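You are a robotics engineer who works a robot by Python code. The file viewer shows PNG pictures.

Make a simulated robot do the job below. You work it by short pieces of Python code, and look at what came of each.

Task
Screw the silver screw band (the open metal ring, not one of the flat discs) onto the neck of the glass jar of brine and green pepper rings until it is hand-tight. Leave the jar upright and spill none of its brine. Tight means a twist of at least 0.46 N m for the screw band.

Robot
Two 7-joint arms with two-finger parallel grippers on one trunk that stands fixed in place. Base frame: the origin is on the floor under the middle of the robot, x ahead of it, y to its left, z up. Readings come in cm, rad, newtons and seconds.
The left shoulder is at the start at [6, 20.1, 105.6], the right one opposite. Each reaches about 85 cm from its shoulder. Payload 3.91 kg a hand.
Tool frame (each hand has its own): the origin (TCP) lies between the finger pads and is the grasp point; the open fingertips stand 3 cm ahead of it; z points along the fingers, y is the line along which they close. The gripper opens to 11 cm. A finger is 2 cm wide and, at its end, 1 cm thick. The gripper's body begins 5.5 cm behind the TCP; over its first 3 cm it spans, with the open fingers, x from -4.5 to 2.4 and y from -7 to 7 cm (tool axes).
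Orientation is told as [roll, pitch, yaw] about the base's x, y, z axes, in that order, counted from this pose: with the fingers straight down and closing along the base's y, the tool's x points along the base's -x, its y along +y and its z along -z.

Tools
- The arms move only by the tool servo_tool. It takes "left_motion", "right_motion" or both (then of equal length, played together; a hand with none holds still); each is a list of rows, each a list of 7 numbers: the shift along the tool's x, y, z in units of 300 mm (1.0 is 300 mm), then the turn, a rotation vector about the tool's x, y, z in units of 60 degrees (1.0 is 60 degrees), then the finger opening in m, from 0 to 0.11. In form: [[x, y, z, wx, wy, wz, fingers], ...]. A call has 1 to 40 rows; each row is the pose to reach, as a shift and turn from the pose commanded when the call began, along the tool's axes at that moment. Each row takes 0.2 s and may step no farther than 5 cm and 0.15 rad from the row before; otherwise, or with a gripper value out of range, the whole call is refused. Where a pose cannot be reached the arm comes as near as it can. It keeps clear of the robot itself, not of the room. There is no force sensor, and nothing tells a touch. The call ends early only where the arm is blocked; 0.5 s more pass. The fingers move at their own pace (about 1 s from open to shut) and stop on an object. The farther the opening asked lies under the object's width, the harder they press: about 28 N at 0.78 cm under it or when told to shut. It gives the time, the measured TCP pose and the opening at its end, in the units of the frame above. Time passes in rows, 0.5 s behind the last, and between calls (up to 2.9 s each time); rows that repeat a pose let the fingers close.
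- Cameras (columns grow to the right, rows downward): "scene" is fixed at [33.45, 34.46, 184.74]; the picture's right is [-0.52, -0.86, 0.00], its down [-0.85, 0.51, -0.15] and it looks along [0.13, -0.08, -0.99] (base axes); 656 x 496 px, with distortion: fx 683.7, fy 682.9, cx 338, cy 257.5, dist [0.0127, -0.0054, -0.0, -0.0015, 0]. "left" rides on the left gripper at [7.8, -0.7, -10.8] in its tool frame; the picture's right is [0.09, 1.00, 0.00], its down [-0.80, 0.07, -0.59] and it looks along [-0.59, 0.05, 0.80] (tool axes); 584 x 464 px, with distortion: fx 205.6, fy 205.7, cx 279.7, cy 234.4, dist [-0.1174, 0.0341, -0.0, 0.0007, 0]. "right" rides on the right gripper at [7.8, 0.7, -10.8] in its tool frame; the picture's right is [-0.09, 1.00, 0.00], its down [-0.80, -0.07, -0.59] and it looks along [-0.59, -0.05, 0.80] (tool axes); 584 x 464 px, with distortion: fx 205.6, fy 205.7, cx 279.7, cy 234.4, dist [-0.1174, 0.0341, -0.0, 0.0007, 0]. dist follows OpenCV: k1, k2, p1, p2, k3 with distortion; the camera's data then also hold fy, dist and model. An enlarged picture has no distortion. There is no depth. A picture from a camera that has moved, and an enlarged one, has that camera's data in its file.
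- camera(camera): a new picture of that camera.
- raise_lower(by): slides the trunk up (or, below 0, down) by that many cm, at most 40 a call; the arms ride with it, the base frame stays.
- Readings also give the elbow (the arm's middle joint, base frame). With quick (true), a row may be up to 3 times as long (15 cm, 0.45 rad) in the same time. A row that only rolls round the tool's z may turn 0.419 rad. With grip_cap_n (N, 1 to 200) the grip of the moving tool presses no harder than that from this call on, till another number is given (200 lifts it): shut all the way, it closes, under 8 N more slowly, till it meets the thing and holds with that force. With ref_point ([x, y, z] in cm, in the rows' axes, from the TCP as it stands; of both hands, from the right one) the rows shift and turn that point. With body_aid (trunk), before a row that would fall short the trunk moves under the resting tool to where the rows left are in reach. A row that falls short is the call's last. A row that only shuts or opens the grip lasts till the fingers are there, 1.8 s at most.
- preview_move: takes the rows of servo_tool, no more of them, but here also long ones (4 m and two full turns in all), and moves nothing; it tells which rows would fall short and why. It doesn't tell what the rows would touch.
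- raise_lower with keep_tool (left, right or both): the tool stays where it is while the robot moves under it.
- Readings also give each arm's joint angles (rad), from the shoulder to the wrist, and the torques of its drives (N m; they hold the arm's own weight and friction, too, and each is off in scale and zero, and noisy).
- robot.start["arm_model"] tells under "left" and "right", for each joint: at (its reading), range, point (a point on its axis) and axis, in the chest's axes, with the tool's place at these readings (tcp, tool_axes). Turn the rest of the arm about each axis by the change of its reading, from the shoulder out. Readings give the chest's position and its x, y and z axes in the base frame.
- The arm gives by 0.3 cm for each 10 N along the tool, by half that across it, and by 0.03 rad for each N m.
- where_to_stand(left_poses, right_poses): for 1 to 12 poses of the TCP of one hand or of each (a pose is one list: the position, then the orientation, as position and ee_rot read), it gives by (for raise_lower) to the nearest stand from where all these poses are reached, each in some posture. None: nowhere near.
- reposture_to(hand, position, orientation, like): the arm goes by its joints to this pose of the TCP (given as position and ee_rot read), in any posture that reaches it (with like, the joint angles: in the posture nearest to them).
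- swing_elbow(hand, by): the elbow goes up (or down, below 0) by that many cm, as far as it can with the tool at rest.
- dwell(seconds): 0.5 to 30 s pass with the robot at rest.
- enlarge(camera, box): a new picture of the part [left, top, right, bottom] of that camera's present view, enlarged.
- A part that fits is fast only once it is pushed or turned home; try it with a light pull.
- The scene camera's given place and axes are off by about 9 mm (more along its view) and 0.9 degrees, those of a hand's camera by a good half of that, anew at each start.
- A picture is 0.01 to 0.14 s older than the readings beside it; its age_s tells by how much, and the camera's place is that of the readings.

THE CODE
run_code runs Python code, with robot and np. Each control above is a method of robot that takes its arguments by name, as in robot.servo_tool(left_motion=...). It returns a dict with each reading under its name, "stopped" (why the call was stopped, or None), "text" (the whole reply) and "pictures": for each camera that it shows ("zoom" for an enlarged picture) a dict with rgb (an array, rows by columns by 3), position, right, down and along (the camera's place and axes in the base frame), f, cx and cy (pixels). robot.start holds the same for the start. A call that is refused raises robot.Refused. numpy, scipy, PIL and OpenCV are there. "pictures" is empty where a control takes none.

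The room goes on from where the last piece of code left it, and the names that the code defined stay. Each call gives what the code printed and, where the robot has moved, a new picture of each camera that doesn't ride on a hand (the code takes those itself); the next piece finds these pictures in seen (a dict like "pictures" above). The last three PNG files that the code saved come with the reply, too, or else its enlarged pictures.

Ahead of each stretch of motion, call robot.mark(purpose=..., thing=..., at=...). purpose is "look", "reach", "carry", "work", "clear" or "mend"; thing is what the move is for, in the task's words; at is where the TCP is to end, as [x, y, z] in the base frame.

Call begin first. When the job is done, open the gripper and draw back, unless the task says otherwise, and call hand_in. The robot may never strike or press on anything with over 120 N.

Request:
begin()

```text
The code runs in /workdir/runs/start0.
time: 0.0
left_position: [28.74, 34.25, 127.49]
left_ee_rot: [0.0, 0.002, 0.0]
left_opening: 10.98
left_joint angles: [0.478, -0.213, 0.391, 1.384, -0.284, 1.908, -0.194]
left_joint torques: [-0.67, -5.01, 2.78, -5.42, -0.1, 0.11, 0.08]
left_elbow: [-0.06, 28.59, 137.71]
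right_position: [37.58, 2.51, 124.14]
right_ee_rot: [-0.002, 0.001, 0.002]
right_opening: 11.01
right_joint angles: [-0.838, 0.478, -0.012, 1.127, -0.234, 1.792, 0.805]
right_joint torques: [-2.89, -9.08, 1.09, -5.34, -0.11, -0.03, -0.04]
right_elbow: [16.53, -19.73, 137.77]
trunk travel left (down, up): [-50.0, 9.0]
chest position: [0.12, 0.0, 105.56]
chest axes: [[1.0, 0.0004, -0.001], [-0.0004, 1.0, -0.0008], [0.001, 0.0008, 1.0]]
at 0 s; pictures: scene
```

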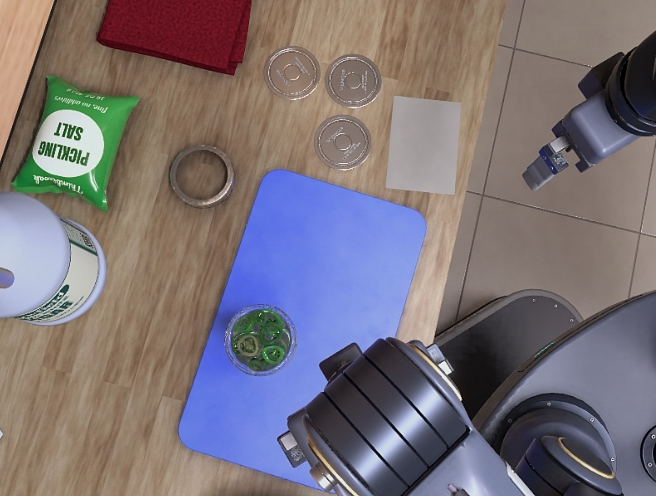

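```python
from PIL import Image
import cv2
print(robot.start.keys())
print(robot.start['text'])
print(robot.start['arm_model'])
P={}
for c in ['scene','left','right']:
    r=robot.camera(camera=c)
    p=r['pictures'][c]; P[c]=p
    print(c,{k:v for k,v in p.items() if k!='rgb'})
    Image.fromarray(p['rgb']).resize((p['rgb'].shape[1]*2,p['rgb'].shape[0]*2),Image.LANCZOS).save(f'{c}0.png')
```

```text
dict_keys(['stopped', 'text', 'time', 'left_position', 'left_ee_rot', 'left_opening', 'left_joint angles', 'left_joint torques', 'left_elbow', 'right_position', 'right_ee_rot', 'right_opening', 'right_joint angles', 'right_joint torques', 'right_elbow', 'trunk travel left (down, up)', 'chest position', 'chest axes', 'pictures', 'arm_model'])
time: 0.0
left_position: [28.74, 34.25, 127.49]
left_ee_rot: [0.0, 0.002, 0.0]
left_opening: 10.98
left_joint angles: [0.478, -0.213, 0.391, 1.384, -0.284, 1.908, -0.194]
left_joint torques: [-0.67, -5.01, 2.78, -5.42, -0.1, 0.11, 0.08]
left_elbow: [-0.06, 28.59, 137.71]
right_position: [37.58, 2.51, 124.14]
right_ee_rot: [-0.002, 0.001, 0.002]
right_opening: 11.01
right_joint angles: [-0.838, 0.478, -0.012, 1.127, -0.234, 1.792, 0.805]
right_joint torques: [-2.89, -9.08, 1.09, -5.34, -0.11, -0.03, -0.04]
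right_elbow: [16.53, -19.73, 137.77]
trunk travel left (down, up): [-50.0, 9.0]
chest position: [0.12, 0.0, 105.56]
chest axes: [[1.0, 0.0004, -0.001], [-0.0004, 1.0, -0.0008], [0.001, 0.0008, 1.0]]
{'left': {'at': [0.4777, -0.21276, 0.3906, 1.38457, -0.28431, 1.90747, -0.19408], 'range': [[-2.25147, 2.25147], [-1.46608, 2.05949], [-2.56563, 2.56563], [0.03491, 2.6529], [-2.86234, 2.86234], [-2.00713, 2.00713], [-3.00197, 3.00197]], 'point': [[5.91, 14.55, -15.08], [5.89, 20.06, 0.04], [3.98, 22.53, 9.69], [-0.48, 28.28, 32.2], [8.76, 30.1, 35.51], [28.41, 33.97, 42.54], [28.41, 33.97, 35.54]], 'axis': [[-0.001, 0.3422, 0.9396], [-0.4594, 0.8344, -0.3043], [0.1885, -0.2433, -0.9515], [-0.0943, 0.9599, -0.2641], [-0.9258, -0.1821, -0.3314], [-0.1933, 0.9811, 0.0006], [-0.001, -0.0008, 1.0]], 'slides': [False, False, False, False, False, False, False], 'tcp': [28.43, 33.98, 22.04], 'tool_axes': [[-1.0, -0.0004, -0.001], [-0.0004, 1.0, 0.0008], [0.001, 0.0008, -1.0]]}, 'right': {'at': [-0.83776, 0.47822, -0.01152, 1.12766, -0.23457, 1.79193, 0.8039], 'range': [[-2.25147, 2.25147], [-1.46608, 2.05949], [-2.56563, 2.56563], [0.03491, 2.6529], [-2.86234, 2.86234], [-2.00713, 2.00713], [-3.00197, 3.00197]], 'point': [[5.91, -14.69, -15.1], [5.89, -20.22, 0.01], [9.0, -20.06, 9.66], [16.27, -19.68, 32.18], [23.02, -12.66, 34.38], [37.37, 2.25, 39.06], [37.37, 2.26, 32.06]], 'axis': [[0.001, 0.3436, -0.9391], [-0.7433, 0.6284, 0.2292], [0.307, 0.0161, 0.9516], [-0.7364, 0.6374, 0.2268], [0.6763, 0.7028, 0.2206], [-0.7206, 0.6934, 0.0], [0.0009, 0.001, -1.0]], 'slides': [False, False, False, False, False, False, False], 'tcp': [37.39, 2.27, 18.56], 'tool_axes': [[-1.0, -0.0007, -0.0009], [-0.0007, 1.0, 0.001], [0.0009, 0.001, -1.0]]}}
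scene {'position': array([ 33.45,  34.46, 184.74]), 'right': array([-0.5155, -0.8569,  0.    ]), 'down': array([-0.8475,  0.5098, -0.1477]), 'along': array([ 0.1266, -0.0761, -0.989 ]), 'f': 683.7, 'cx': 338.0, 'cy': 257.5, 'fy': 682.9, 'dist': array([ 0.0127, -0.0054, -0.    , -0.0015,  0.    ]), 'model': 'radial', 'age_s': 0.092}
left {'position': array([ 20.85,  33.67, 138.34]), 'right': array([-0.0883,  0.9961, -0.0011]), 'down': array([0.8011, 0.0717, 0.5943]), 'along': array([ 0.5921,  0.0516, -0.8043]), 'f': 205.6, 'cx': 279.7, 'cy': 234.4, 'fy': 205.7, 'dist': array([-0.1174,  0.0341, -0.    ,  0.0007,  0.    ]), 'model': 'radial', 'age_s': 0.031}
right {'position': array([ 29.69,   3.26, 134.84]), 'right': array([ 0.0868,  0.9962, -0.001 ]), 'down': array([ 0.8023, -0.0693,  0.5929]), 'along': array([ 0.5905, -0.0523, -0.8053]), 'f': 205.6, 'cx': 279.7, 'cy': 234.4, 'fy': 205.7, 'dist': array([-0.1174,  0.0341, -0.    ,  0.0007,  0.    ]), 'model': 'radial', 'age_s': 0.023}
at 0 s; pictures: scene0.png, left0.png, right0.png
```

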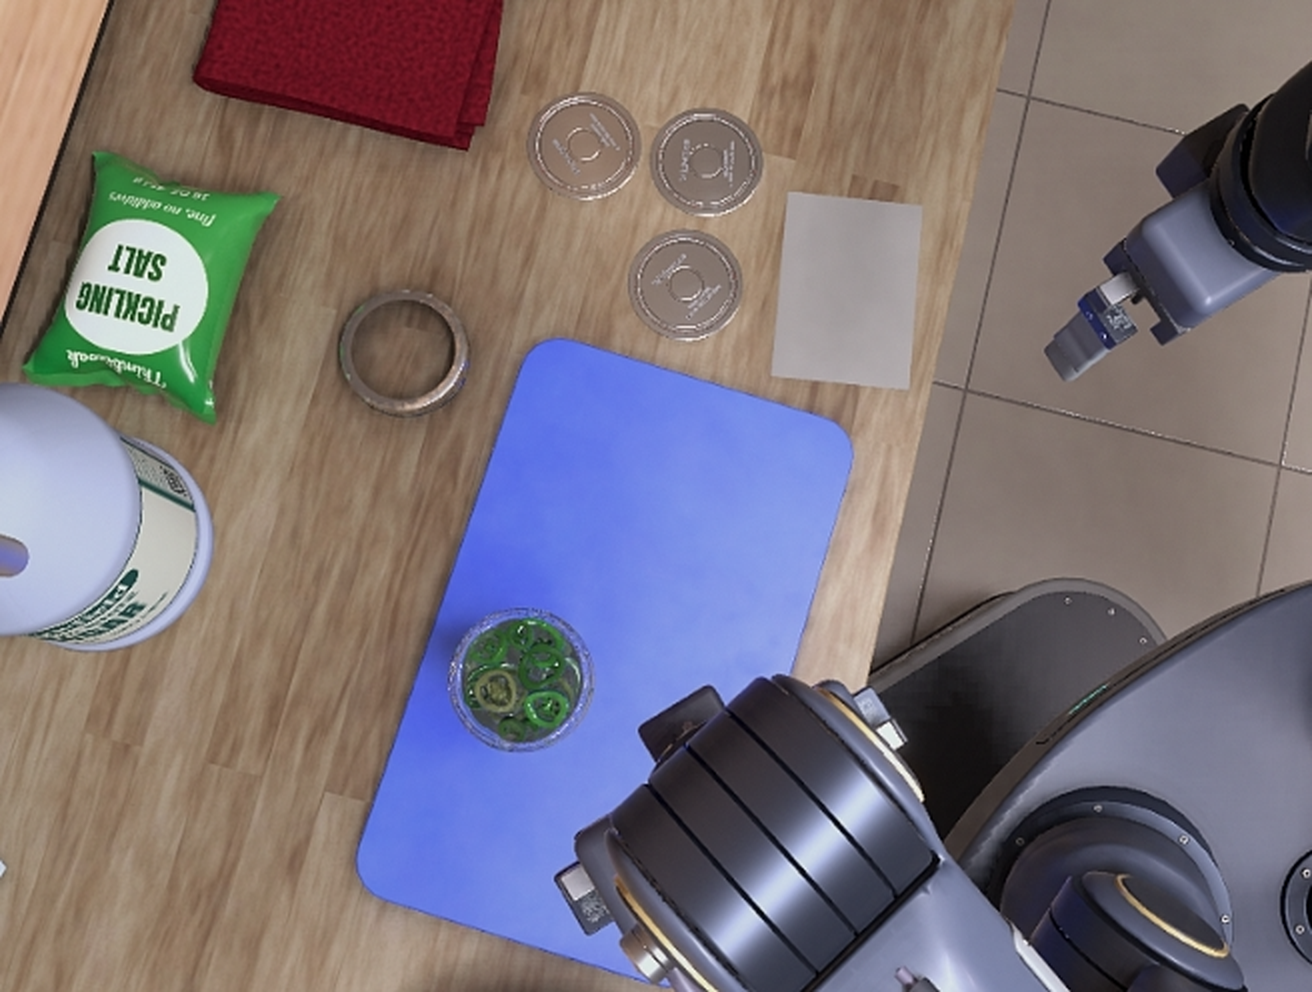

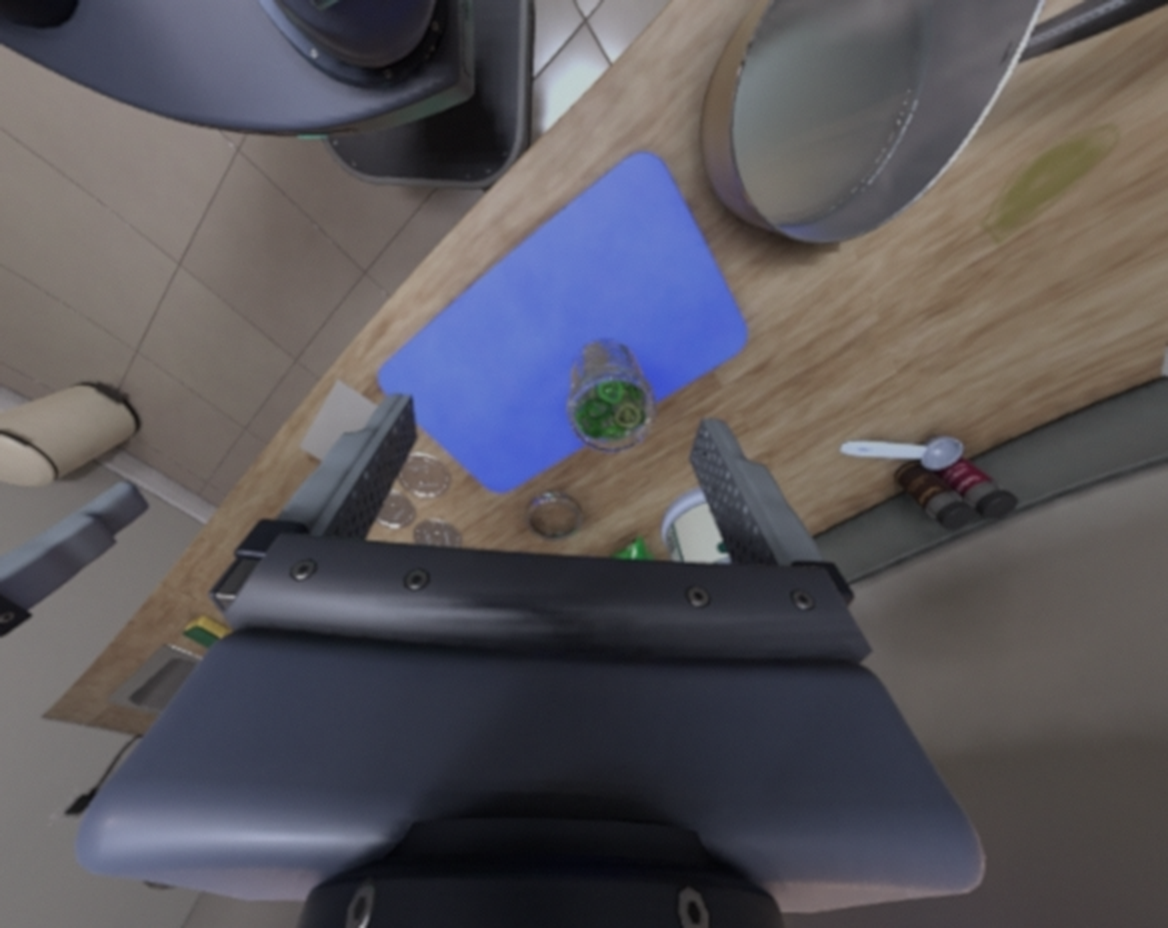

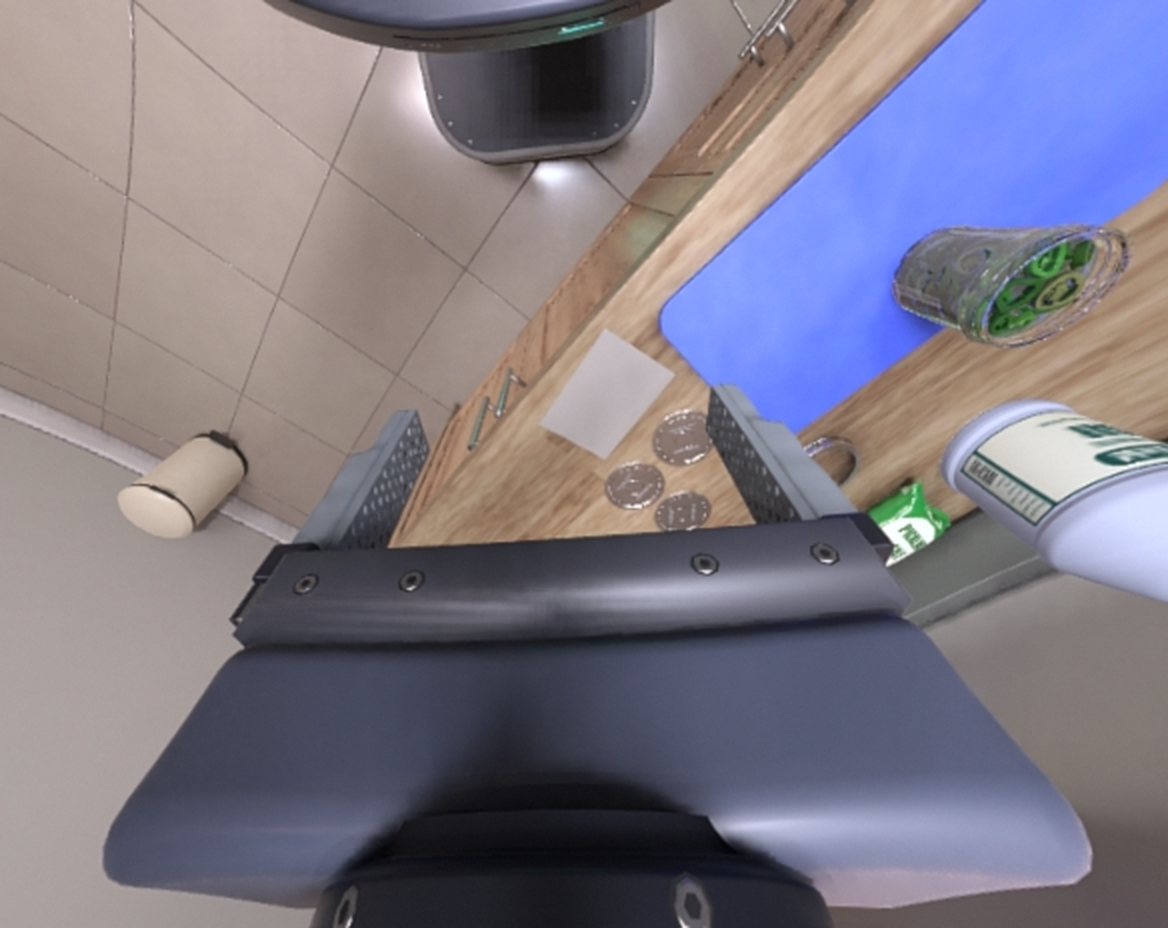

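```python
Z={}
def zoom(cam,box,name):
    r=robot.enlarge(camera=cam,box=box)
    p=r['pictures']['zoom']; Z[name]=p
    Image.fromarray(p['rgb']).save(name+'.png')
    print(name,p['rgb'].shape,{k:v for k,v in p.items() if k!='rgb'})
    return p
zoom('scene',[205,285,315,395],'s_jar')
zoom('scene',[147,121,257,231],'s_band')
zoom('right',[435,80,583,200],'r_jar')
```

```text
s_jar (502, 656, 3) {'position': array([ 33.45,  34.46, 184.74]), 'right': array([-0.5155, -0.8569,  0.    ]), 'down': array([-0.8475,  0.5098, -0.1477]), 'along': array([ 0.1266, -0.0761, -0.989 ]), 'f': 3118.3, 'cx': 683.2, 'cy': -125.7, 'age_s': 0.092}
s_band (502, 656, 3) {'position': array([ 33.45,  34.46, 184.74]), 'right': array([-0.5155, -0.8569,  0.    ]), 'down': array([-0.8475,  0.5098, -0.1477]), 'along': array([ 0.1266, -0.0761, -0.989 ]), 'f': 3115.9, 'cx': 946.4, 'cy': 622.1, 'age_s': 0.092}
r_jar (462, 584, 3) {'position': array([ 29.69,   3.26, 134.84]), 'right': array([ 0.0868,  0.9962, -0.001 ]), 'down': array([ 0.8023, -0.0693,  0.5929]), 'along': array([ 0.5905, -0.0523, -0.8053]), 'f': 708.5, 'cx': -557.5, 'cy': 588.3, 'age_s': 0.023}
at 0 s; pictures: s_jar.png, s_band.png, r_jar.png
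```

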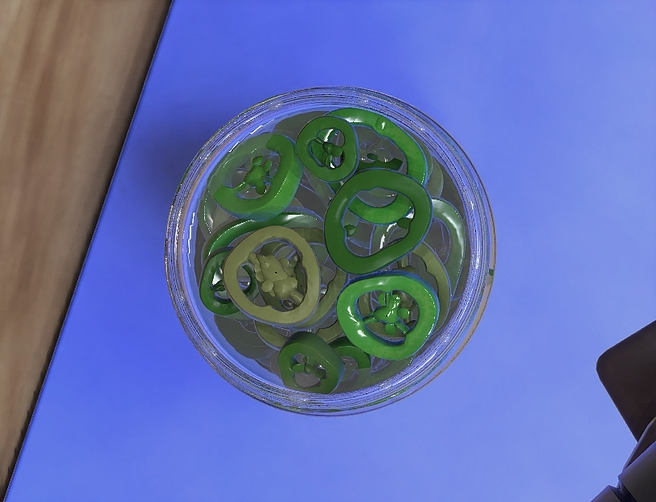

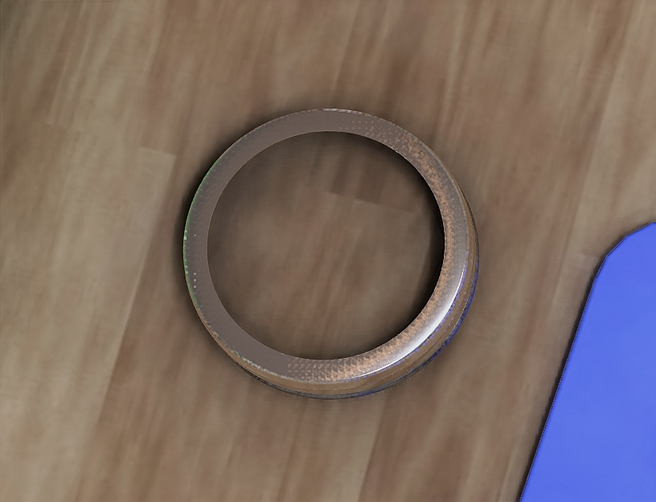

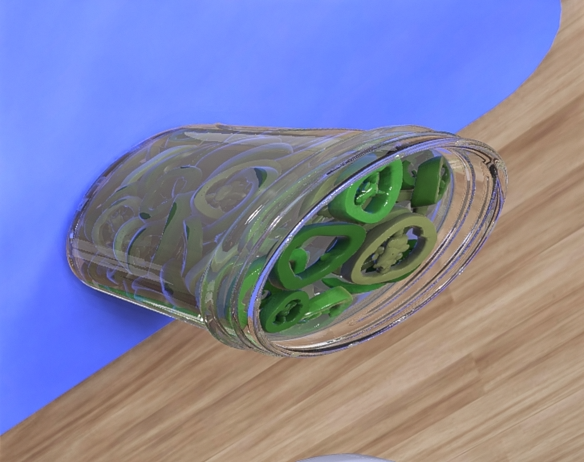

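```python
zoom('left',[260,155,350,235],'l_jar')
zoom('left',[240,225,320,285],'l_band')
zoom('right',[370,190,460,260],'r_band')
```

```text
l_jar (462, 584, 3) {'position': array([ 20.85,  33.67, 138.34]), 'right': array([-0.0883,  0.9961, -0.0011]), 'down': array([0.8011, 0.0717, 0.5943]), 'along': array([ 0.5921,  0.0516, -0.8043]), 'f': 1153.6, 'cx': 144.9, 'cy': 458.8, 'age_s': 0.031}
l_band (462, 584, 3) {'position': array([ 20.85,  33.67, 138.34]), 'right': array([-0.0883,  0.9961, -0.0011]), 'down': array([0.8011, 0.0717, 0.5943]), 'along': array([ 0.5921,  0.0516, -0.8043]), 'f': 1485.2, 'cx': 289.9, 'cy': 80.2, 'age_s': 0.031}
r_band (462, 584, 3) {'position': array([ 29.69,   3.26, 134.84]), 'right': array([ 0.0868,  0.9962, -0.001 ]), 'down': array([ 0.8023, -0.0693,  0.5929]), 'along': array([ 0.5905, -0.0523, -0.8053]), 'f': 1159.5, 'cx': -520.3, 'cy': 288.9, 'age_s': 0.023}
at 0 s; pictures: l_jar.png, l_band.png, r_band.png
```

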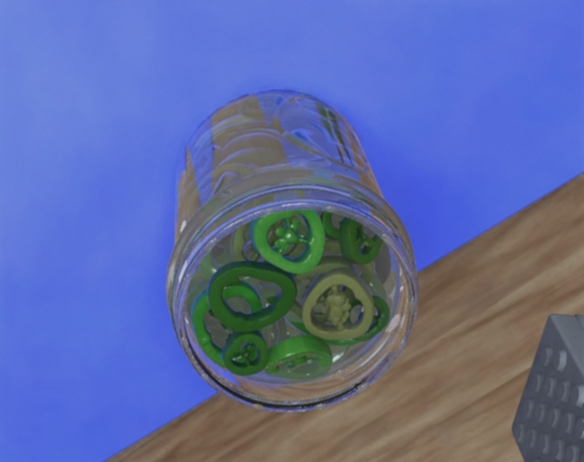

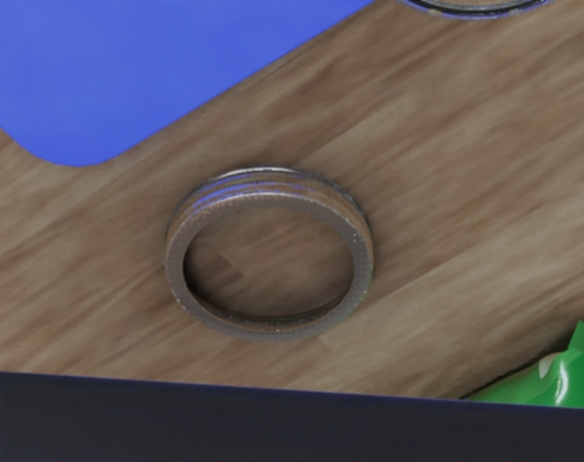

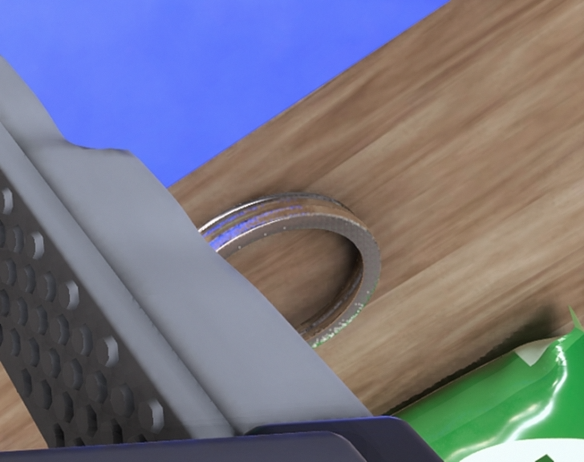

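```python
from scipy.spatial.transform import Rotation as Rot
from scipy.optimize import least_squares
np.set_printoptions(precision=3,suppress=True,linewidth=160)
def camR(p): return np.stack([p['right'],p['down'],p['along']],1)
def ray(p,uv):
    uv=np.array(uv,float).reshape(-1,2)
    if 'dist' in p and p['dist'] is not None:
        K=np.array([[p['f'],0,p['cx']],[0,p.get('fy',p['f']),p['cy']],[0,0,1]])
        xy=cv2.undistortPointsIter(uv.reshape(-1,1,2),K,np.array(p['dist']),None,None,(3,100,1e-9)).reshape(-1,2)
    else:
        xy=(uv-[p['cx'],p['cy']])/p['f']
    d=np.c_[xy,np.ones(len(xy))]@camR(p).T
    return d/np.linalg.norm(d,axis=1,keepdims=True)
def proj(p,X):
    X=np.array(X,float).reshape(-1,3)
    c=(X-p['position'])@camR(p)
    x=c[:,0]/c[:,2];y=c[:,1]/c[:,2]
    if 'dist' in p and p['dist'] is not None:
        k1,k2,p1,p2,k3=p['dist'];r2=x*x+y*y
        s=1+k1*r2+k2*r2**2+k3*r2**3
        x,y=x*s+2*p1*x*y+p2*(r2+2*x*x),y*s+p1*(r2+2*y*y)+2*p2*x*y
    return np.c_[p['f']*x+p['cx'],p.get('fy',p['f'])*y+p['cy']]
def onz(p,uv,z):
    d=ray(p,uv);t=(z-p['position'][2])/d[:,2]
    return p['position']+d*t[:,None]
def tri(obs):
    A=np.zeros((3,3));b=np.zeros(3)
    for p,uv in obs:
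        d=ray(p,uv)[0];M=np.eye(3)-np.outer(d,d);A+=M;b+=M@p['position']
    X=np.linalg.solve(A,b)
    res=[np.linalg.norm(np.cross(X-p['position'],ray(p,uv)[0])) for p,uv in obs]
    return X,np.array(res)
print('olive pepper',tri([(Z['s_jar'],[274,274]),(Z['l_jar'],[338,305]),(Z['r_jar'],[391,251])]))
print('bright pepper',tri([(Z['s_jar'],[389,316]),(Z['l_jar'],[288,238]),(Z['r_jar'],[368,188])]))
print('band',tri([(Z['s_band'],[326,245]),(Z['l_band'],[268,262])]))
print('disc1',tri([(P['scene'],[342.5,142]),(P['left'],[212,237.5]),(P['right'],[342,218.5])]))
print('disc2',tri([(P['scene'],[353,81]),(P['left'],[197,255]),(P['right'],[317.5,243])]))
print('disc3',tri([(P['scene'],[292,73]),(P['left'],[218.5,267]),(P['right'],[341.5,255.5])]))
print('paper',tri([(P['scene'],[454.5,194]),(P['left'],[169,190]),(P['right'],[303,164.5])]))
def circ(c,r,n=100):
    a=np.linspace(0,2*np.pi,n,endpoint=False)
    return np.c_[c[0]+r*np.cos(a),c[1]+r*np.sin(a),np.full(n,c[2])]
```

```text
olive pepper (array([ 39.988,  42.547, 102.236]), array([0.522, 0.356, 0.576]))
bright pepper (array([ 37.565,  40.438, 101.939]), array([0.525, 0.44 , 0.642]))
band (array([65.453, 37.121, 91.136]), array([0.503, 0.503]))
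disc1 (array([59.603, 17.157, 89.439]), array([0.721, 0.66 , 0.32 ]))
disc2 (array([67.071, 11.087, 89.494]), array([0.66 , 0.461, 0.367]))
disc3 (array([72.353, 18.072, 89.589]), array([0.752, 0.743, 0.063]))
paper (array([44.548,  7.362, 89.847]), array([0.913, 0.654, 0.486]))
at 0 s; pictures: none, as the robot has not moved
```

```python
def tiles(cam,boxes):
    out=[]
    for b in boxes:
        out.append(robot.enlarge(camera=cam,box=b)['pictures']['zoom'])
    return out
def grid(x0,y0,x1,y1,w,h):
    return [[x,y,min(x+w,x1),min(y+h,y1)] for y in range(y0,y1-10,h) for x in range(x0,x1-10,w)]
T0={}
T0['scene']=tiles('scene',grid(0,0,520,496,174,124))
T0['left']=tiles('left',grid(150,40,450,290,100,84))
T0['right']=tiles('right',grid(220,0,580,280,120,94))
def ortho(ps,z,x0,x1,y0,y1,res=0.05):
    # image rows: x decreasing, columns: y decreasing (view from above, x up)
    xs=np.arange(x1,x0,-res);ys=np.arange(y1,y0,-res)
    X,Y=np.meshgrid(xs,ys,indexing='ij')
    pts=np.c_[X.ravel(),Y.ravel(),np.full(X.size,z)]
    out=np.zeros(X.shape+(3,),np.uint8)
    for p in ps:
        uv=proj(p,pts).astype(np.float32).reshape(X.shape+(2,))
        h,w=p['rgb'].shape[:2]
        dep=((pts-p['position'])@p['along']).reshape(X.shape)
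        m=(uv[...,0]>=0)&(uv[...,0]<=w-1)&(uv[...,1]>=0)&(uv[...,1]<=h-1)&(dep>0)
        im=cv2.remap(p['rgb'],uv[...,0],uv[...,1],cv2.INTER_LINEAR)
        out[m]=im[m]
    return out
O={c:ortho(T0[c],89.5,5,90,-5,75,0.08) for c in T0}
for c in O: Image.fromarray(O[c]).save(f'o_{c}.png')
```

```text
at 0 s; pictures: o_scene.png, o_left.png, o_right.png
```

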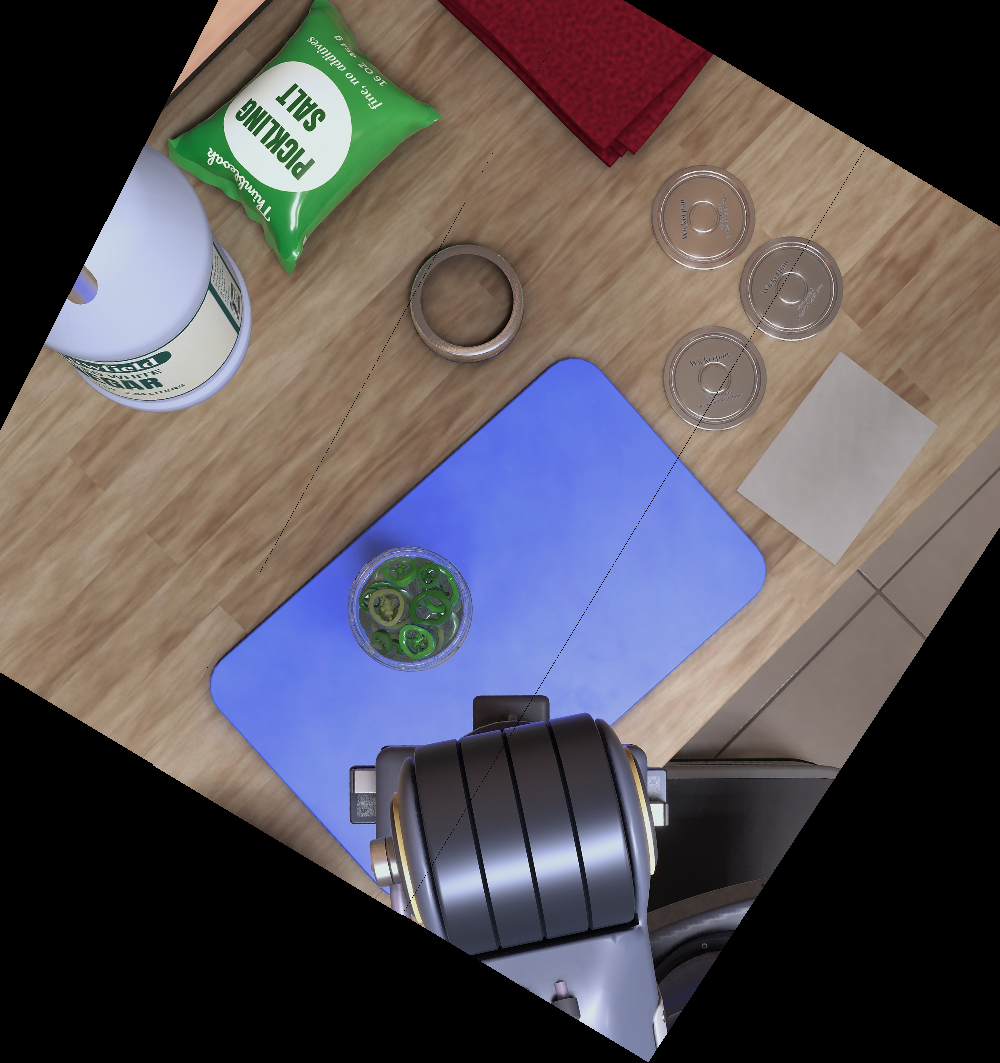

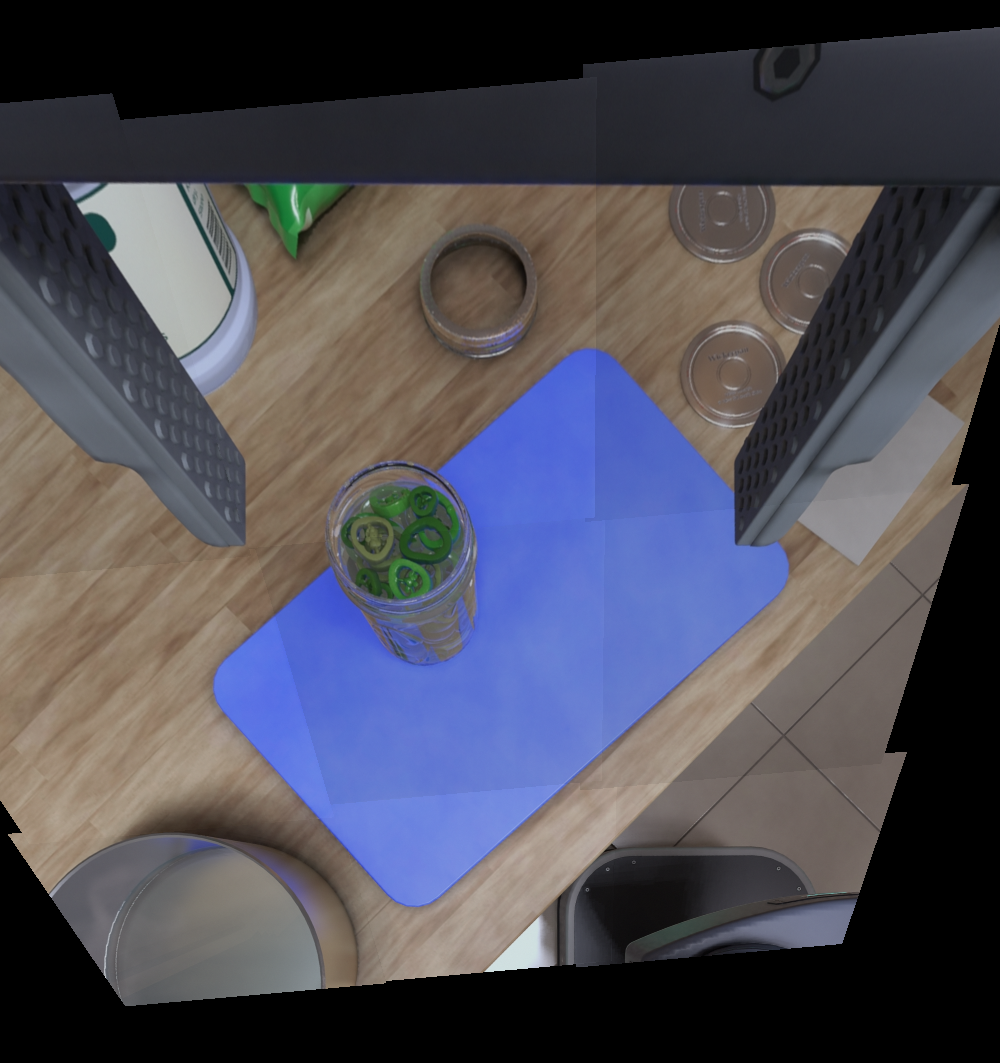

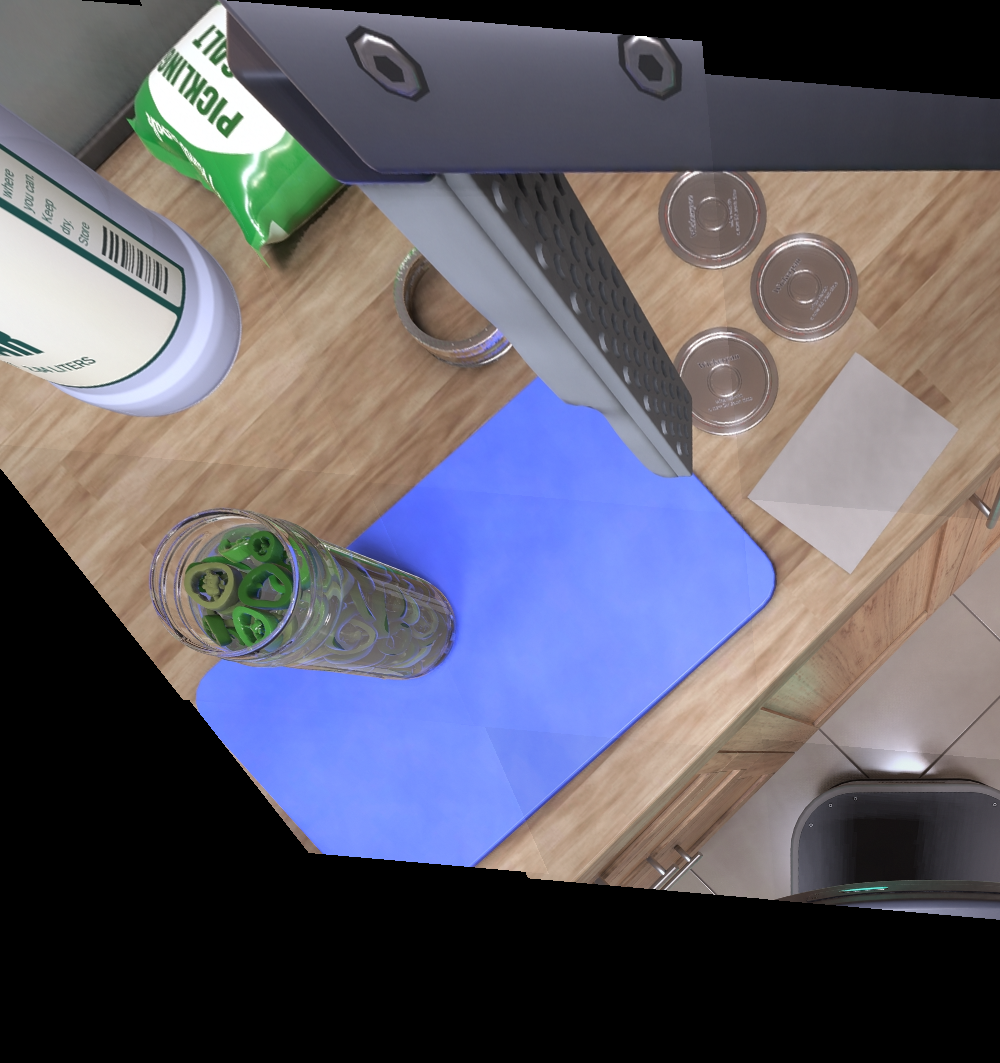

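```python
# view = dict(cam, tiles, pos, R) ; corrections per camera in the camera's own frame
VIEWS={}
def addview(name,cam,tl):
    VIEWS[name]=dict(cam=cam,tiles=tl,pos=np.array(tl[0]['position'],float),R=Rot.from_matrix(camR(tl[0])).as_matrix())
for c in T0: addview(c+'0',c,T0[c])
CAL={c:np.zeros(6) for c in ['scene','left','right']}
VC={}
def vpose(name,cal=None,vc=None):
    v=VIEWS[name];cal=CAL if cal is None else cal;vc=VC if vc is None else vc
    k=cal[v['cam']]+vc.get(name,np.zeros(6))
    return v['pos']+v['R']@k[:3], v['R']@Rot.from_rotvec(k[3:]).as_matrix()
def fix(p,cam,name=None):
    k=CAL[cam]+(VC.get(name,np.zeros(6)) if name else 0)
    R=Rot.from_matrix(camR(p)).as_matrix();q=dict(p)
    q['position']=p['position']+R@k[:3];R2=R@Rot.from_rotvec(k[3:]).as_matrix()
    q['right'],q['down'],q['along']=R2.T
    return q
def vtiles(name): return [fix(p,VIEWS[name]['cam'],name) for p in VIEWS[name]['tiles']]
def hp(im):
    g=cv2.cvtColor(im,cv2.COLOR_RGB2GRAY).astype(np.float32)
    g=np.log(g+10)
    return cv2.GaussianBlur(g,(0,0),1.2)-cv2.GaussianBlur(g,(0,0),7)
def woodmask(im):
    f=cv2.GaussianBlur(im,(0,0),2).astype(float)
    return ((f[...,0]-f[...,2])>14)&(f[...,0]>f[...,1])&(f[...,1]>f[...,2])&(f[...,1]>0.6*f[...,0])&(im.sum(2)>0)
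EXT=(5,90,-5,75)
def oncounter(x,y): return (x-28.7)*0.724+(y-21.8)*0.69>1.2
def match(a,b,z,search=30,half=28,step=24,res=0.08,thr=0.7,ext=EXT):
    A=ortho(vtiles(a),z,*ext,res);B=ortho(vtiles(b),z,*ext,res)
    ha,hb=hp(A),hp(B);ma,mb=woodmask(A),woodmask(B)
    out=[]
    pa,Ra=vpose(a);pb,Rb=vpose(b)
    for i in range(half+search,A.shape[0]-half-search,step):
        for j in range(half+search,A.shape[1]-half-search,step):
            x,y=ext[1]-i*res,ext[3]-j*res
            if not oncounter(x-half*res,y-half*res): continue
            if ma[i-half:i+half+1,j-half:j+half+1].mean()<0.97 or mb[i-half:i+half+1,j-half:j+half+1].mean()<0.9: continue
            t=ha[i-half:i+half+1,j-half:j+half+1]
            s=cv2.matchTemplate(hb[i-half-search:i+half+search+1,j-half-search:j+half+search+1],t,cv2.TM_CCOEFF_NORMED)
            _,mx,_,(u,v)=cv2.minMaxLoc(s)
            if mx<thr or min(u,v)<1 or max(u,v)>2*search-1: continue
            g=np.array([(s[v+1,u]-s[v-1,u])/2,(s[v,u+1]-s[v,u-1])/2])
            H=np.array([[s[v+1,u]+s[v-1,u]-2*mx,(s[v+1,u+1]+s[v-1,u-1]-s[v+1,u-1]-s[v-1,u+1])/4],[0,s[v,u+1]+s[v,u-1]-2*mx]]);H[1,0]=H[0,1]
            if np.linalg.eigvalsh(H).max()>-1e-3: continue
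            d=-np.linalg.solve(H,g)
            if np.abs(d).max()>1.5: continue
            di,dj=v-search+d[0],u-search+d[1]
            Xa=np.array([x,y,z]);Xb=np.array([x-di*res,y-dj*res,z])
            out.append(np.r_[Ra.T@(Xa-pa),Rb.T@(Xb-pb),mx])
    return np.array(out)
M={}
for a,b in [('scene0','left0'),('scene0','right0'),('left0','right0')]:
    M[a,b]=match(a,b,90.8);print(a,b,len(M[a,b]))
PTS=[]  # free points: list of [(view, ray in camera frame), ...]
def bundle(z0=90.8,verbose=True):
    global CAL,VC,ZT
    cams=list(CAL);vs=[v for v in VIEWS if VIEWS[v]['cam']!='scene']
    def unpack(x):
        cal={c:x[6*i:6*i+6] for i,c in enumerate(cams)}
        vc={v:x[19+6*i:25+6*i] for i,v in enumerate(vs)}
        return cal,vc,x[18]
    def resid(x,split=False):
        cal,vc,z=unpack(x);r=[];po={v:vpose(v,cal,vc) for v in VIEWS}
        for (a,b),m in M.items():
            if len(m)==0: continue
            Xs=[]
            for v,d in((a,m[:,:3]),(b,m[:,3:6])):
                p,R=po[v];d=d@R.T;Xs.append(p+d*((z-p[2])/d[:,2])[:,None])
            r.append(((Xs[0]-Xs[1])[:,:2]/0.08).ravel())
        for obs in PTS:
            A=np.zeros((3,3));bb=np.zeros(3);L=[]
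            for v,d in obs:
                p,R=po[v];d=R@d;d=d/np.linalg.norm(d);Mx=np.eye(3)-np.outer(d,d);A+=Mx;bb+=Mx@p;L.append((Mx,p))
            X=np.linalg.solve(A,bb)
            r.append(np.concatenate([Mx@(X-p)/0.04 for Mx,p in L]))
        if split: return r
        r=np.concatenate(r);r=np.sign(r)*np.sqrt(np.log1p(r**2))
        pr=[]
        for c in cams:
            s=1 if c=='scene' else 0.55
            pr.append(cal[c]/(s*np.array([.45,.45,.75,.009,.009,.009])))
        for v in vs: pr.append(vc[v]/np.array([.04,.04,.04,.0015,.0015,.0015]))
        return np.r_[r,np.concatenate(pr)]
    x0=np.r_[np.concatenate([CAL[c] for c in cams]),z0,np.concatenate([VC.get(v,np.zeros(6)) for v in vs])]
    s=least_squares(resid,x0,x_scale='jac')
    CAL,VC,ZT=unpack(s.x)
    sd=np.sqrt(np.diag(np.linalg.inv(s.jac.T@s.jac)))
    if verbose:
        for i,c in enumerate(cams): print(c,CAL[c][:3],np.degrees(CAL[c][3:]),'sd',sd[6*i:6*i+3],np.degrees(sd[6*i+3:6*i+6]))
        print('table',ZT,sd[18]);print('med res',[round(float(np.median(np.abs(r))),2) for r in resid(s.x,True)])
bundle()
for a,b in list(M):
    M[a,b]=match(a,b,ZT,search=8);print(a,b,len(M[a,b]))
bundle(ZT)
```

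```text
scene0 left0 113
scene0 right0 86
left0 right0 47
scene [ 0.035  0.332 -0.508] [0.15  1.084 0.027] sd [0.311 0.324 0.475] [0.227 0.205 0.192]
left [-0.232 -0.094 -0.169] [ 0.041 -0.176 -0.061] sd [0.208 0.185 0.28 ] [0.138 0.164 0.168]
right [0.211 0.118 0.355] [0.104 0.109 0.192] sd [0.222 0.193 0.294] [0.119 0.16  0.168]
table 91.71683708497392 0.5283753610817037
med res [0.15, 0.19, 0.11]
scene0 left0 124
scene0 right0 88
left0 right0 49
scene [-0.078  0.281 -0.368] [ 0.112  1.228 -0.015] sd [0.312 0.322 0.474] [0.225 0.209 0.192]
left [-0.276 -0.129 -0.192] [ 0.013 -0.226 -0.078] sd [0.208 0.186 0.28 ] [0.139 0.162 0.168]
right [0.236 0.129 0.285] [0.116 0.103 0.163] sd [0.222 0.193 0.294] [0.124 0.162 0.168]
table 91.93413884148734 0.5264819237176092
med res [0.14, 0.14, 0.12]
at 0 s; pictures: none, as the robot has not moved
```

```python
def F(n):
    cam={'s':'scene','l':'left','r':'right'}[n[0]]
    return fix(Z[n],cam,cam+'0')
def fitcirc(obs,x0):
    # obs: list of (pic, pts)
    def r(x):
        o=[]
        for p,pts in obs:
            X=onz(p,pts,x[2]);o.append(np.hypot(X[:,0]-x[0],X[:,1]-x[1])-x[3])
        return np.concatenate(o)
    s=least_squares(r,x0);return s.x,np.abs(s.fun).max()
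def draw(p,curves,name,sc=1.6):
    im=cv2.resize(p['rgb'],None,fx=sc,fy=sc,interpolation=cv2.INTER_CUBIC)
    cols=[(255,0,0),(255,255,0),(0,255,255),(255,0,255),(0,255,0),(255,128,0)]
    for k,c in enumerate(curves):
        for u,v in (proj(p,c)+.5)*sc-.5:
            if abs(u)<1e4 and abs(v)<1e4: cv2.circle(im,(int(round(u)),int(round(v))),1,cols[k%6],-1)
    Image.fromarray(im).save(name+'.png')
bi=fitcirc([(F('s_band'),[[207,245],[326,131],[444,245],[326,359]]),(F('l_band'),[[183,262],[268,205],[354,268],[268,331]]),(F('r_band'),[[362,260],[315,229],[250,249]])],[65,37,93,3.6])
print('band inner',bi)
jr=fitcirc([(F('s_jar'),[[173,251],[330,96],[486,251],[330,407]]),(F('l_jar'),[[173,305],[293,197],[413,305],[293,410]]),(F('r_jar'),[[250,325],[290,357],[503,180],[465,141],[340,186],[430,291]])],[39,41,104,4])
print('jar rim',jr)
print(tri([(F('s_jar'),[274,274]),(F('l_jar'),[338,305]),(F('r_jar'),[391,251])]))
j=jr[0]
cur=[circ(j[:3],j[3]),circ([j[0],j[1],j[2]-2.0],4.3),circ([j[0],j[1],92.4],3.5),circ([j[0],j[1],j[2]-3.5],4.1)]
draw(F('r_jar'),cur,'a');draw(F('l_jar'),cur,'b')
b=bi[0]
draw(F('l_band'),[circ(b[:3],b[3]),circ(b[:3],4.3),circ([b[0],b[1],ZT],4.35)],'c')
```

```text
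band inner (array([63.487, 35.957, 93.683,  3.524]), np.float64(0.17560559215134575))
jar rim (array([ 39.202,  39.755, 104.187,   3.98 ]), np.float64(0.17355828998579526))
(array([ 39.331,  41.394, 103.447]), array([0.088, 0.076, 0.022]))
at 0 s; pictures: a.png, b.png, c.png
```

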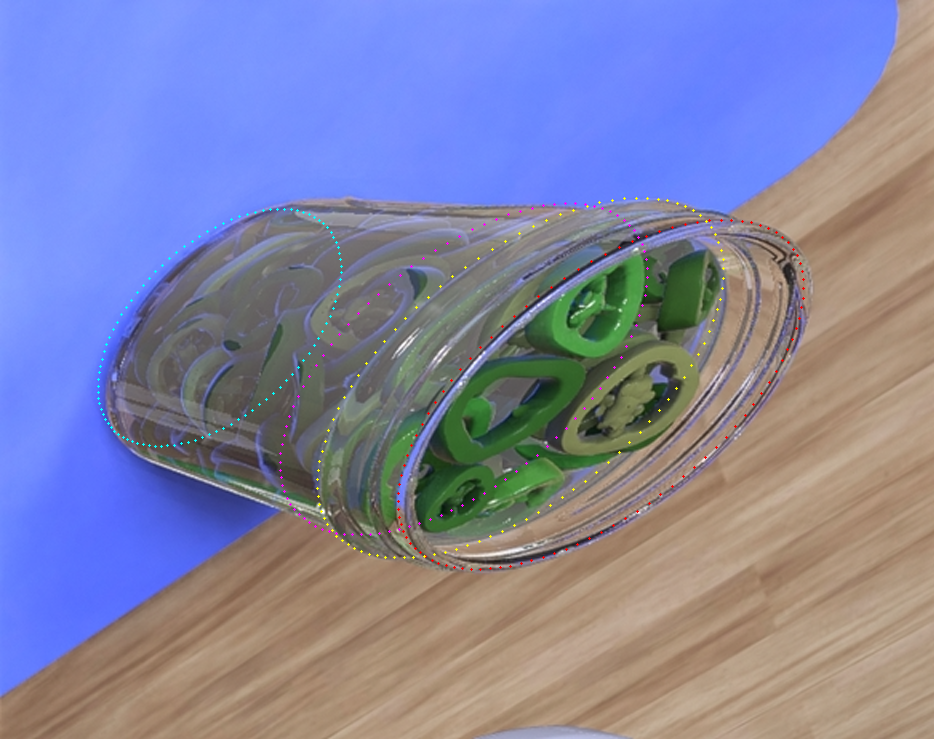

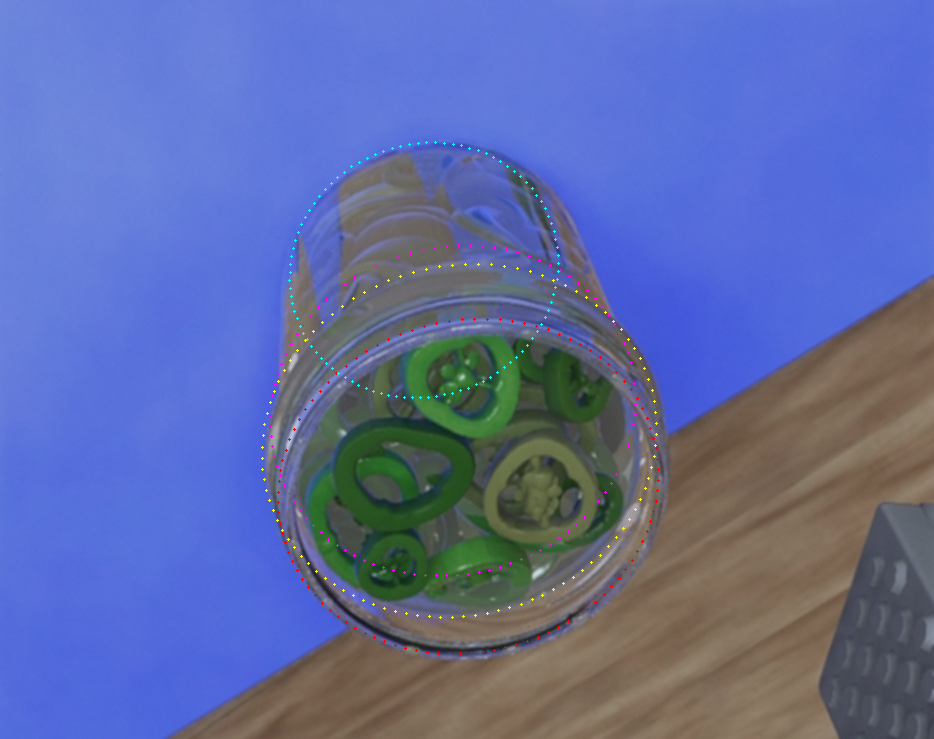

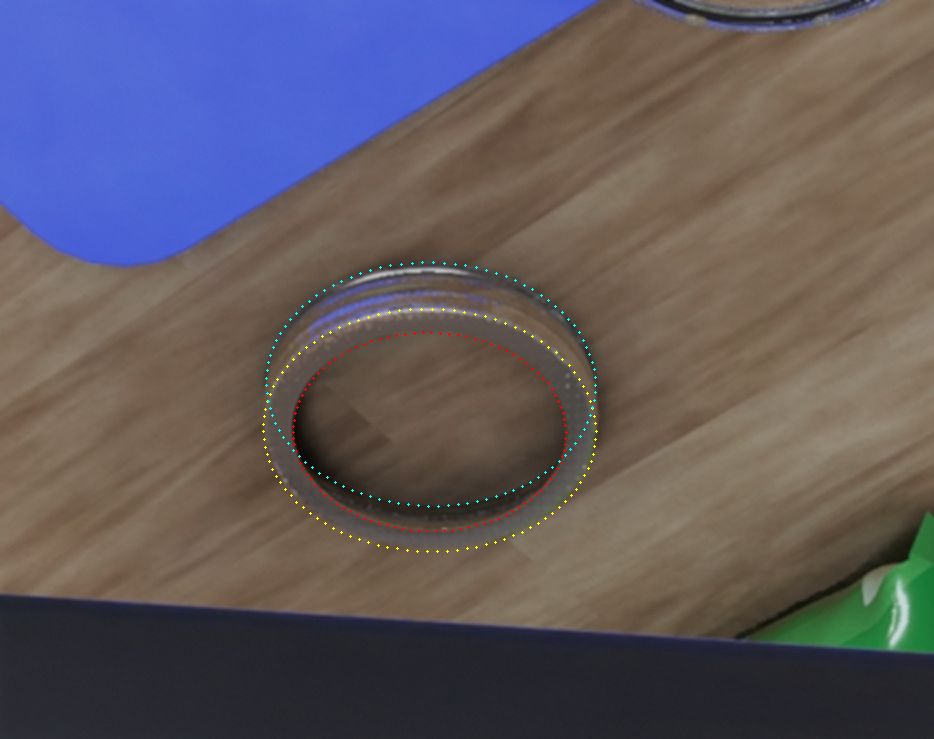

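```python
from scipy.spatial.transform import Slerp
R0=np.diag([-1.,1,-1])
def Rof(rpy): return Rot.from_euler('xyz',rpy).as_matrix()@R0
def rpyof(R): return Rot.from_matrix(R@R0.T).as_euler('xyz')
def Rdown(yaw): return Rof([0,0,yaw])
def Rside(h,p):
    z=np.array([np.cos(h)*np.cos(p),np.sin(h)*np.cos(p),-np.sin(p)])
    x=np.array([np.cos(h)*np.sin(p),np.sin(h)*np.sin(p),np.cos(p)])
    return np.stack([x,np.cross(z,x),z],1)
AM=robot.start['arm_model'];CH=np.array(robot.start['chest position'])
def fk(h,q):
    m=AM[h];R=np.eye(3);t=np.zeros(3);pts=[];axs=[]
    for i in range(7):
        a=R@np.array(m['axis'][i]);a/=np.linalg.norm(a);p=R@np.array(m['point'][i])+t
        pts.append(p+CH);axs.append(a)
        Q=Rot.from_rotvec(a*(q[i]-m['at'][i])).as_matrix();R=Q@R;t=Q@(t-p)+p
    return R@np.array(m['tcp'])+t+CH,R@np.array(m['tool_axes']).T,np.array(pts),np.array(axs)
def jac(h,q):
    p,R,pts,axs=fk(h,q)
    return np.r_[np.cross(axs,p-pts).T,axs.T]
def ik(h,q,p,R):
    q=np.array(q,float);W=np.diag([1,1,1,20,20,20.])
    for _ in range(30):
        p0,Rc,_,_=fk(h,q);e=np.r_[p-p0,Rot.from_matrix(R@Rc.T).as_rotvec()]
        if np.abs(W@e).max()<1e-3: break
        J=W@jac(h,q);q+=J.T@np.linalg.solve(J@J.T+0.5*np.eye(6),W@e)
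    return q
def rows(p0,Rr,poses):
    out=[]
    for p,R,g in poses:
        out.append([*(Rr.T@(p-p0)/30),*(Rot.from_matrix(Rr.T@R).as_rotvec()/(np.pi/3)),g])
    return [[float(v) for v in r] for r in out]
def ease(n,a=0.22):
    t=np.linspace(0,1,2001);v=np.minimum(1,np.minimum(t,1-t)/a);s=np.cumsum(v);s/=s[-1]
    return np.interp(np.arange(1,n+1)/n,t,s)
def bez(ps,s):
    ps=[np.array(p,float) for p in ps]
    while len(ps)>1: ps=[a*(1-s)+b*s for a,b in zip(ps,ps[1:])]
    return ps[0]
S=robot.start
CMD={h:(np.array(S[h+'_position']),np.eye(3)@Rdown(0)) for h in ['left','right']}
JAR=np.array([39.2,39.75]);BAND=np.array([63.5,35.96])
N=30
def leftpath(yaw): return [(bez([CMD['left'][0],[50,35.5,125],[63.5,36,113],[*BAND,103.5]],s),Rdown(yaw*s),0.11) for s in ease(N)]
def rightpath(h,p,sgn):
    Rf=Rside(h,p);pre=np.array([*JAR,98.5])-11*Rf[:,2]
    Rs=CMD['right'][1]
    # swing of the finger axis, then the roll round it
    ax=np.cross(Rs[:,2],Rf[:,2]);ang=np.arccos(Rs[:,2]@Rf[:,2]);ax/=np.linalg.norm(ax)
    Rw=Rot.from_rotvec(ax*ang).as_matrix()@Rs
    roll=Rot.from_matrix(Rw.T@Rf).as_rotvec()[2]
    if sgn*roll<0: roll+=sgn*2*np.pi
    print('roll',roll)
    return [(bez([CMD['right'][0],[37,8,116],pre-8*Rf[:,2]+[0,0,3],pre],s),Rot.from_rotvec(ax*ang*s).as_matrix()@Rs@Rot.from_rotvec([0,0,roll*s]).as_matrix(),0.11) for s in ease(N)]
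def sim(h,q,path,every=5):
    for i,(p,R,g) in enumerate(path):
        q=ik(h,q,p,R)
        if i%every==every-1 or i==len(path)-1:
            f=fk(h,q);print(i,'tcp',p,'q',q,'elbow',f[2][3],'wrist',f[2][5])
    return q
qL=sim('left',S['left_joint angles'],leftpath(2.8))
for sg in (1,-1):
    qR=sim('right',S['right_joint angles'],rightpath(np.radians(65),np.radians(5),sg))
```

```text
4 tcp [ 33.761  34.54  126.702] q [ 0.487 -0.056  0.47   1.285 -0.341  1.883  0.1  ] elbow [  4.305  30.773 137.611] wrist [ 33.762  34.544 147.202]
9 tcp [ 44.974  35.145 123.287] q [ 0.363  0.293  0.5    1.029 -0.508  1.862  0.778] elbow [ 15.09   34.389 134.834] wrist [ 44.977  35.145 143.787]
14 tcp [ 54.104  35.589 118.115] q [ 0.238  0.58   0.389  0.761 -0.578  1.827  1.343] elbow [ 23.974  33.843 130.695] wrist [ 54.109  35.587 138.615]
19 tcp [ 60.321  35.857 111.984] q [ 0.187  0.808  0.285  0.543 -0.568  1.78   1.883] elbow [ 30.008  32.31  126.008] wrist [ 60.33   35.856 132.483]
24 tcp [ 63.239  35.959 105.842] q [ 0.193  0.926  0.215  0.508 -0.524  1.68   2.442] elbow [ 32.498  31.87  122.96 ] wrist [ 63.252  35.96  126.342]
29 tcp [ 63.5   35.96 103.5 ] q [ 0.204  0.932  0.19   0.565 -0.501  1.613  2.676] elbow [ 32.573  32.114 122.676] wrist [ 63.514  35.963 124.   ]
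roll 2.0071286397934784
4 tcp [ 37.343   4.018 122.072] q [-0.851  0.43  -0.028  1.261 -0.188  1.596  0.988] elbow [ 15.262 -20.838 138.081] wrist [ 36.302   1.788 142.424]
9 tcp [ 36.134   9.087 116.307] q [-0.903  0.346 -0.064  1.608 -0.095  1.046  1.43 ] elbow [ 13.09  -22.692 138.535] wrist [ 32.561   1.427 134.983]
14 tcp [ 34.592  15.525 110.124] q [-0.971  0.4   -0.09   1.896  0.035  0.403  1.816] elbow [ 13.416 -20.723 138.552] wrist [ 28.74    2.97  125.237]
19 tcp [ 33.592  22.197 104.552] q [-0.753  0.648  0.235  2.036  0.228 -0.286  1.996] elbow [ 20.855 -16.386 135.701] wrist [ 26.044   5.997 114.593]
24 tcp [ 33.925  27.935 100.525] q [-0.536  1.053  0.512  1.98   0.007 -0.821  2.298] elbow [ 31.24  -11.882 126.471] wrist [ 25.455   9.749 104.744]
29 tcp [34.569 29.819 99.459] q [-0.474  1.211  0.572  1.912 -0.134 -0.946  2.418] elbow [ 34.15  -10.75  121.739] wrist [ 25.947  11.306 101.251]
roll -4.276056667386108
4 tcp [ 37.343   4.018 122.072] q [-0.79   0.43   0.065  1.261 -0.223  1.602  0.505] elbow [ 15.9   -21.382 137.878] wrist [ 36.3     1.784 142.423]
9 tcp [ 36.134   9.087 116.307] q [-0.666  0.353  0.243  1.608 -0.223  1.059 -0.271] elbow [ 15.175 -24.334 137.851] wrist [ 32.56    1.415 134.978]
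14 tcp [ 34.592  15.525 110.124] q [-0.592  0.422  0.38   1.897 -0.434  0.436 -0.93 ] elbow [ 17.47  -23.557 137.201] wrist [ 28.745   2.957 125.229]
19 tcp [ 33.592  22.197 104.552] q [-1.365  0.705 -0.525  2.036 -0.736 -0.414 -1.244] elbow [ 10.453  -8.925 137.122] wrist [ 26.05    5.994 114.592]
24 tcp [ 33.925  27.935 100.525] q [-1.659  1.259 -0.866  1.98  -0.263 -1.006 -2.006] elbow [  3.173   6.317 126.319] wrist [ 25.455   9.75  104.75 ]
29 tcp [34.569 29.819 99.459] q [-1.715  1.471 -0.941  1.912 -0.068 -1.128 -2.255] elbow [  1.166   9.883 120.169] wrist [ 25.944  11.308 101.261]
at 0 s; pictures: none, as the robot has not moved
```

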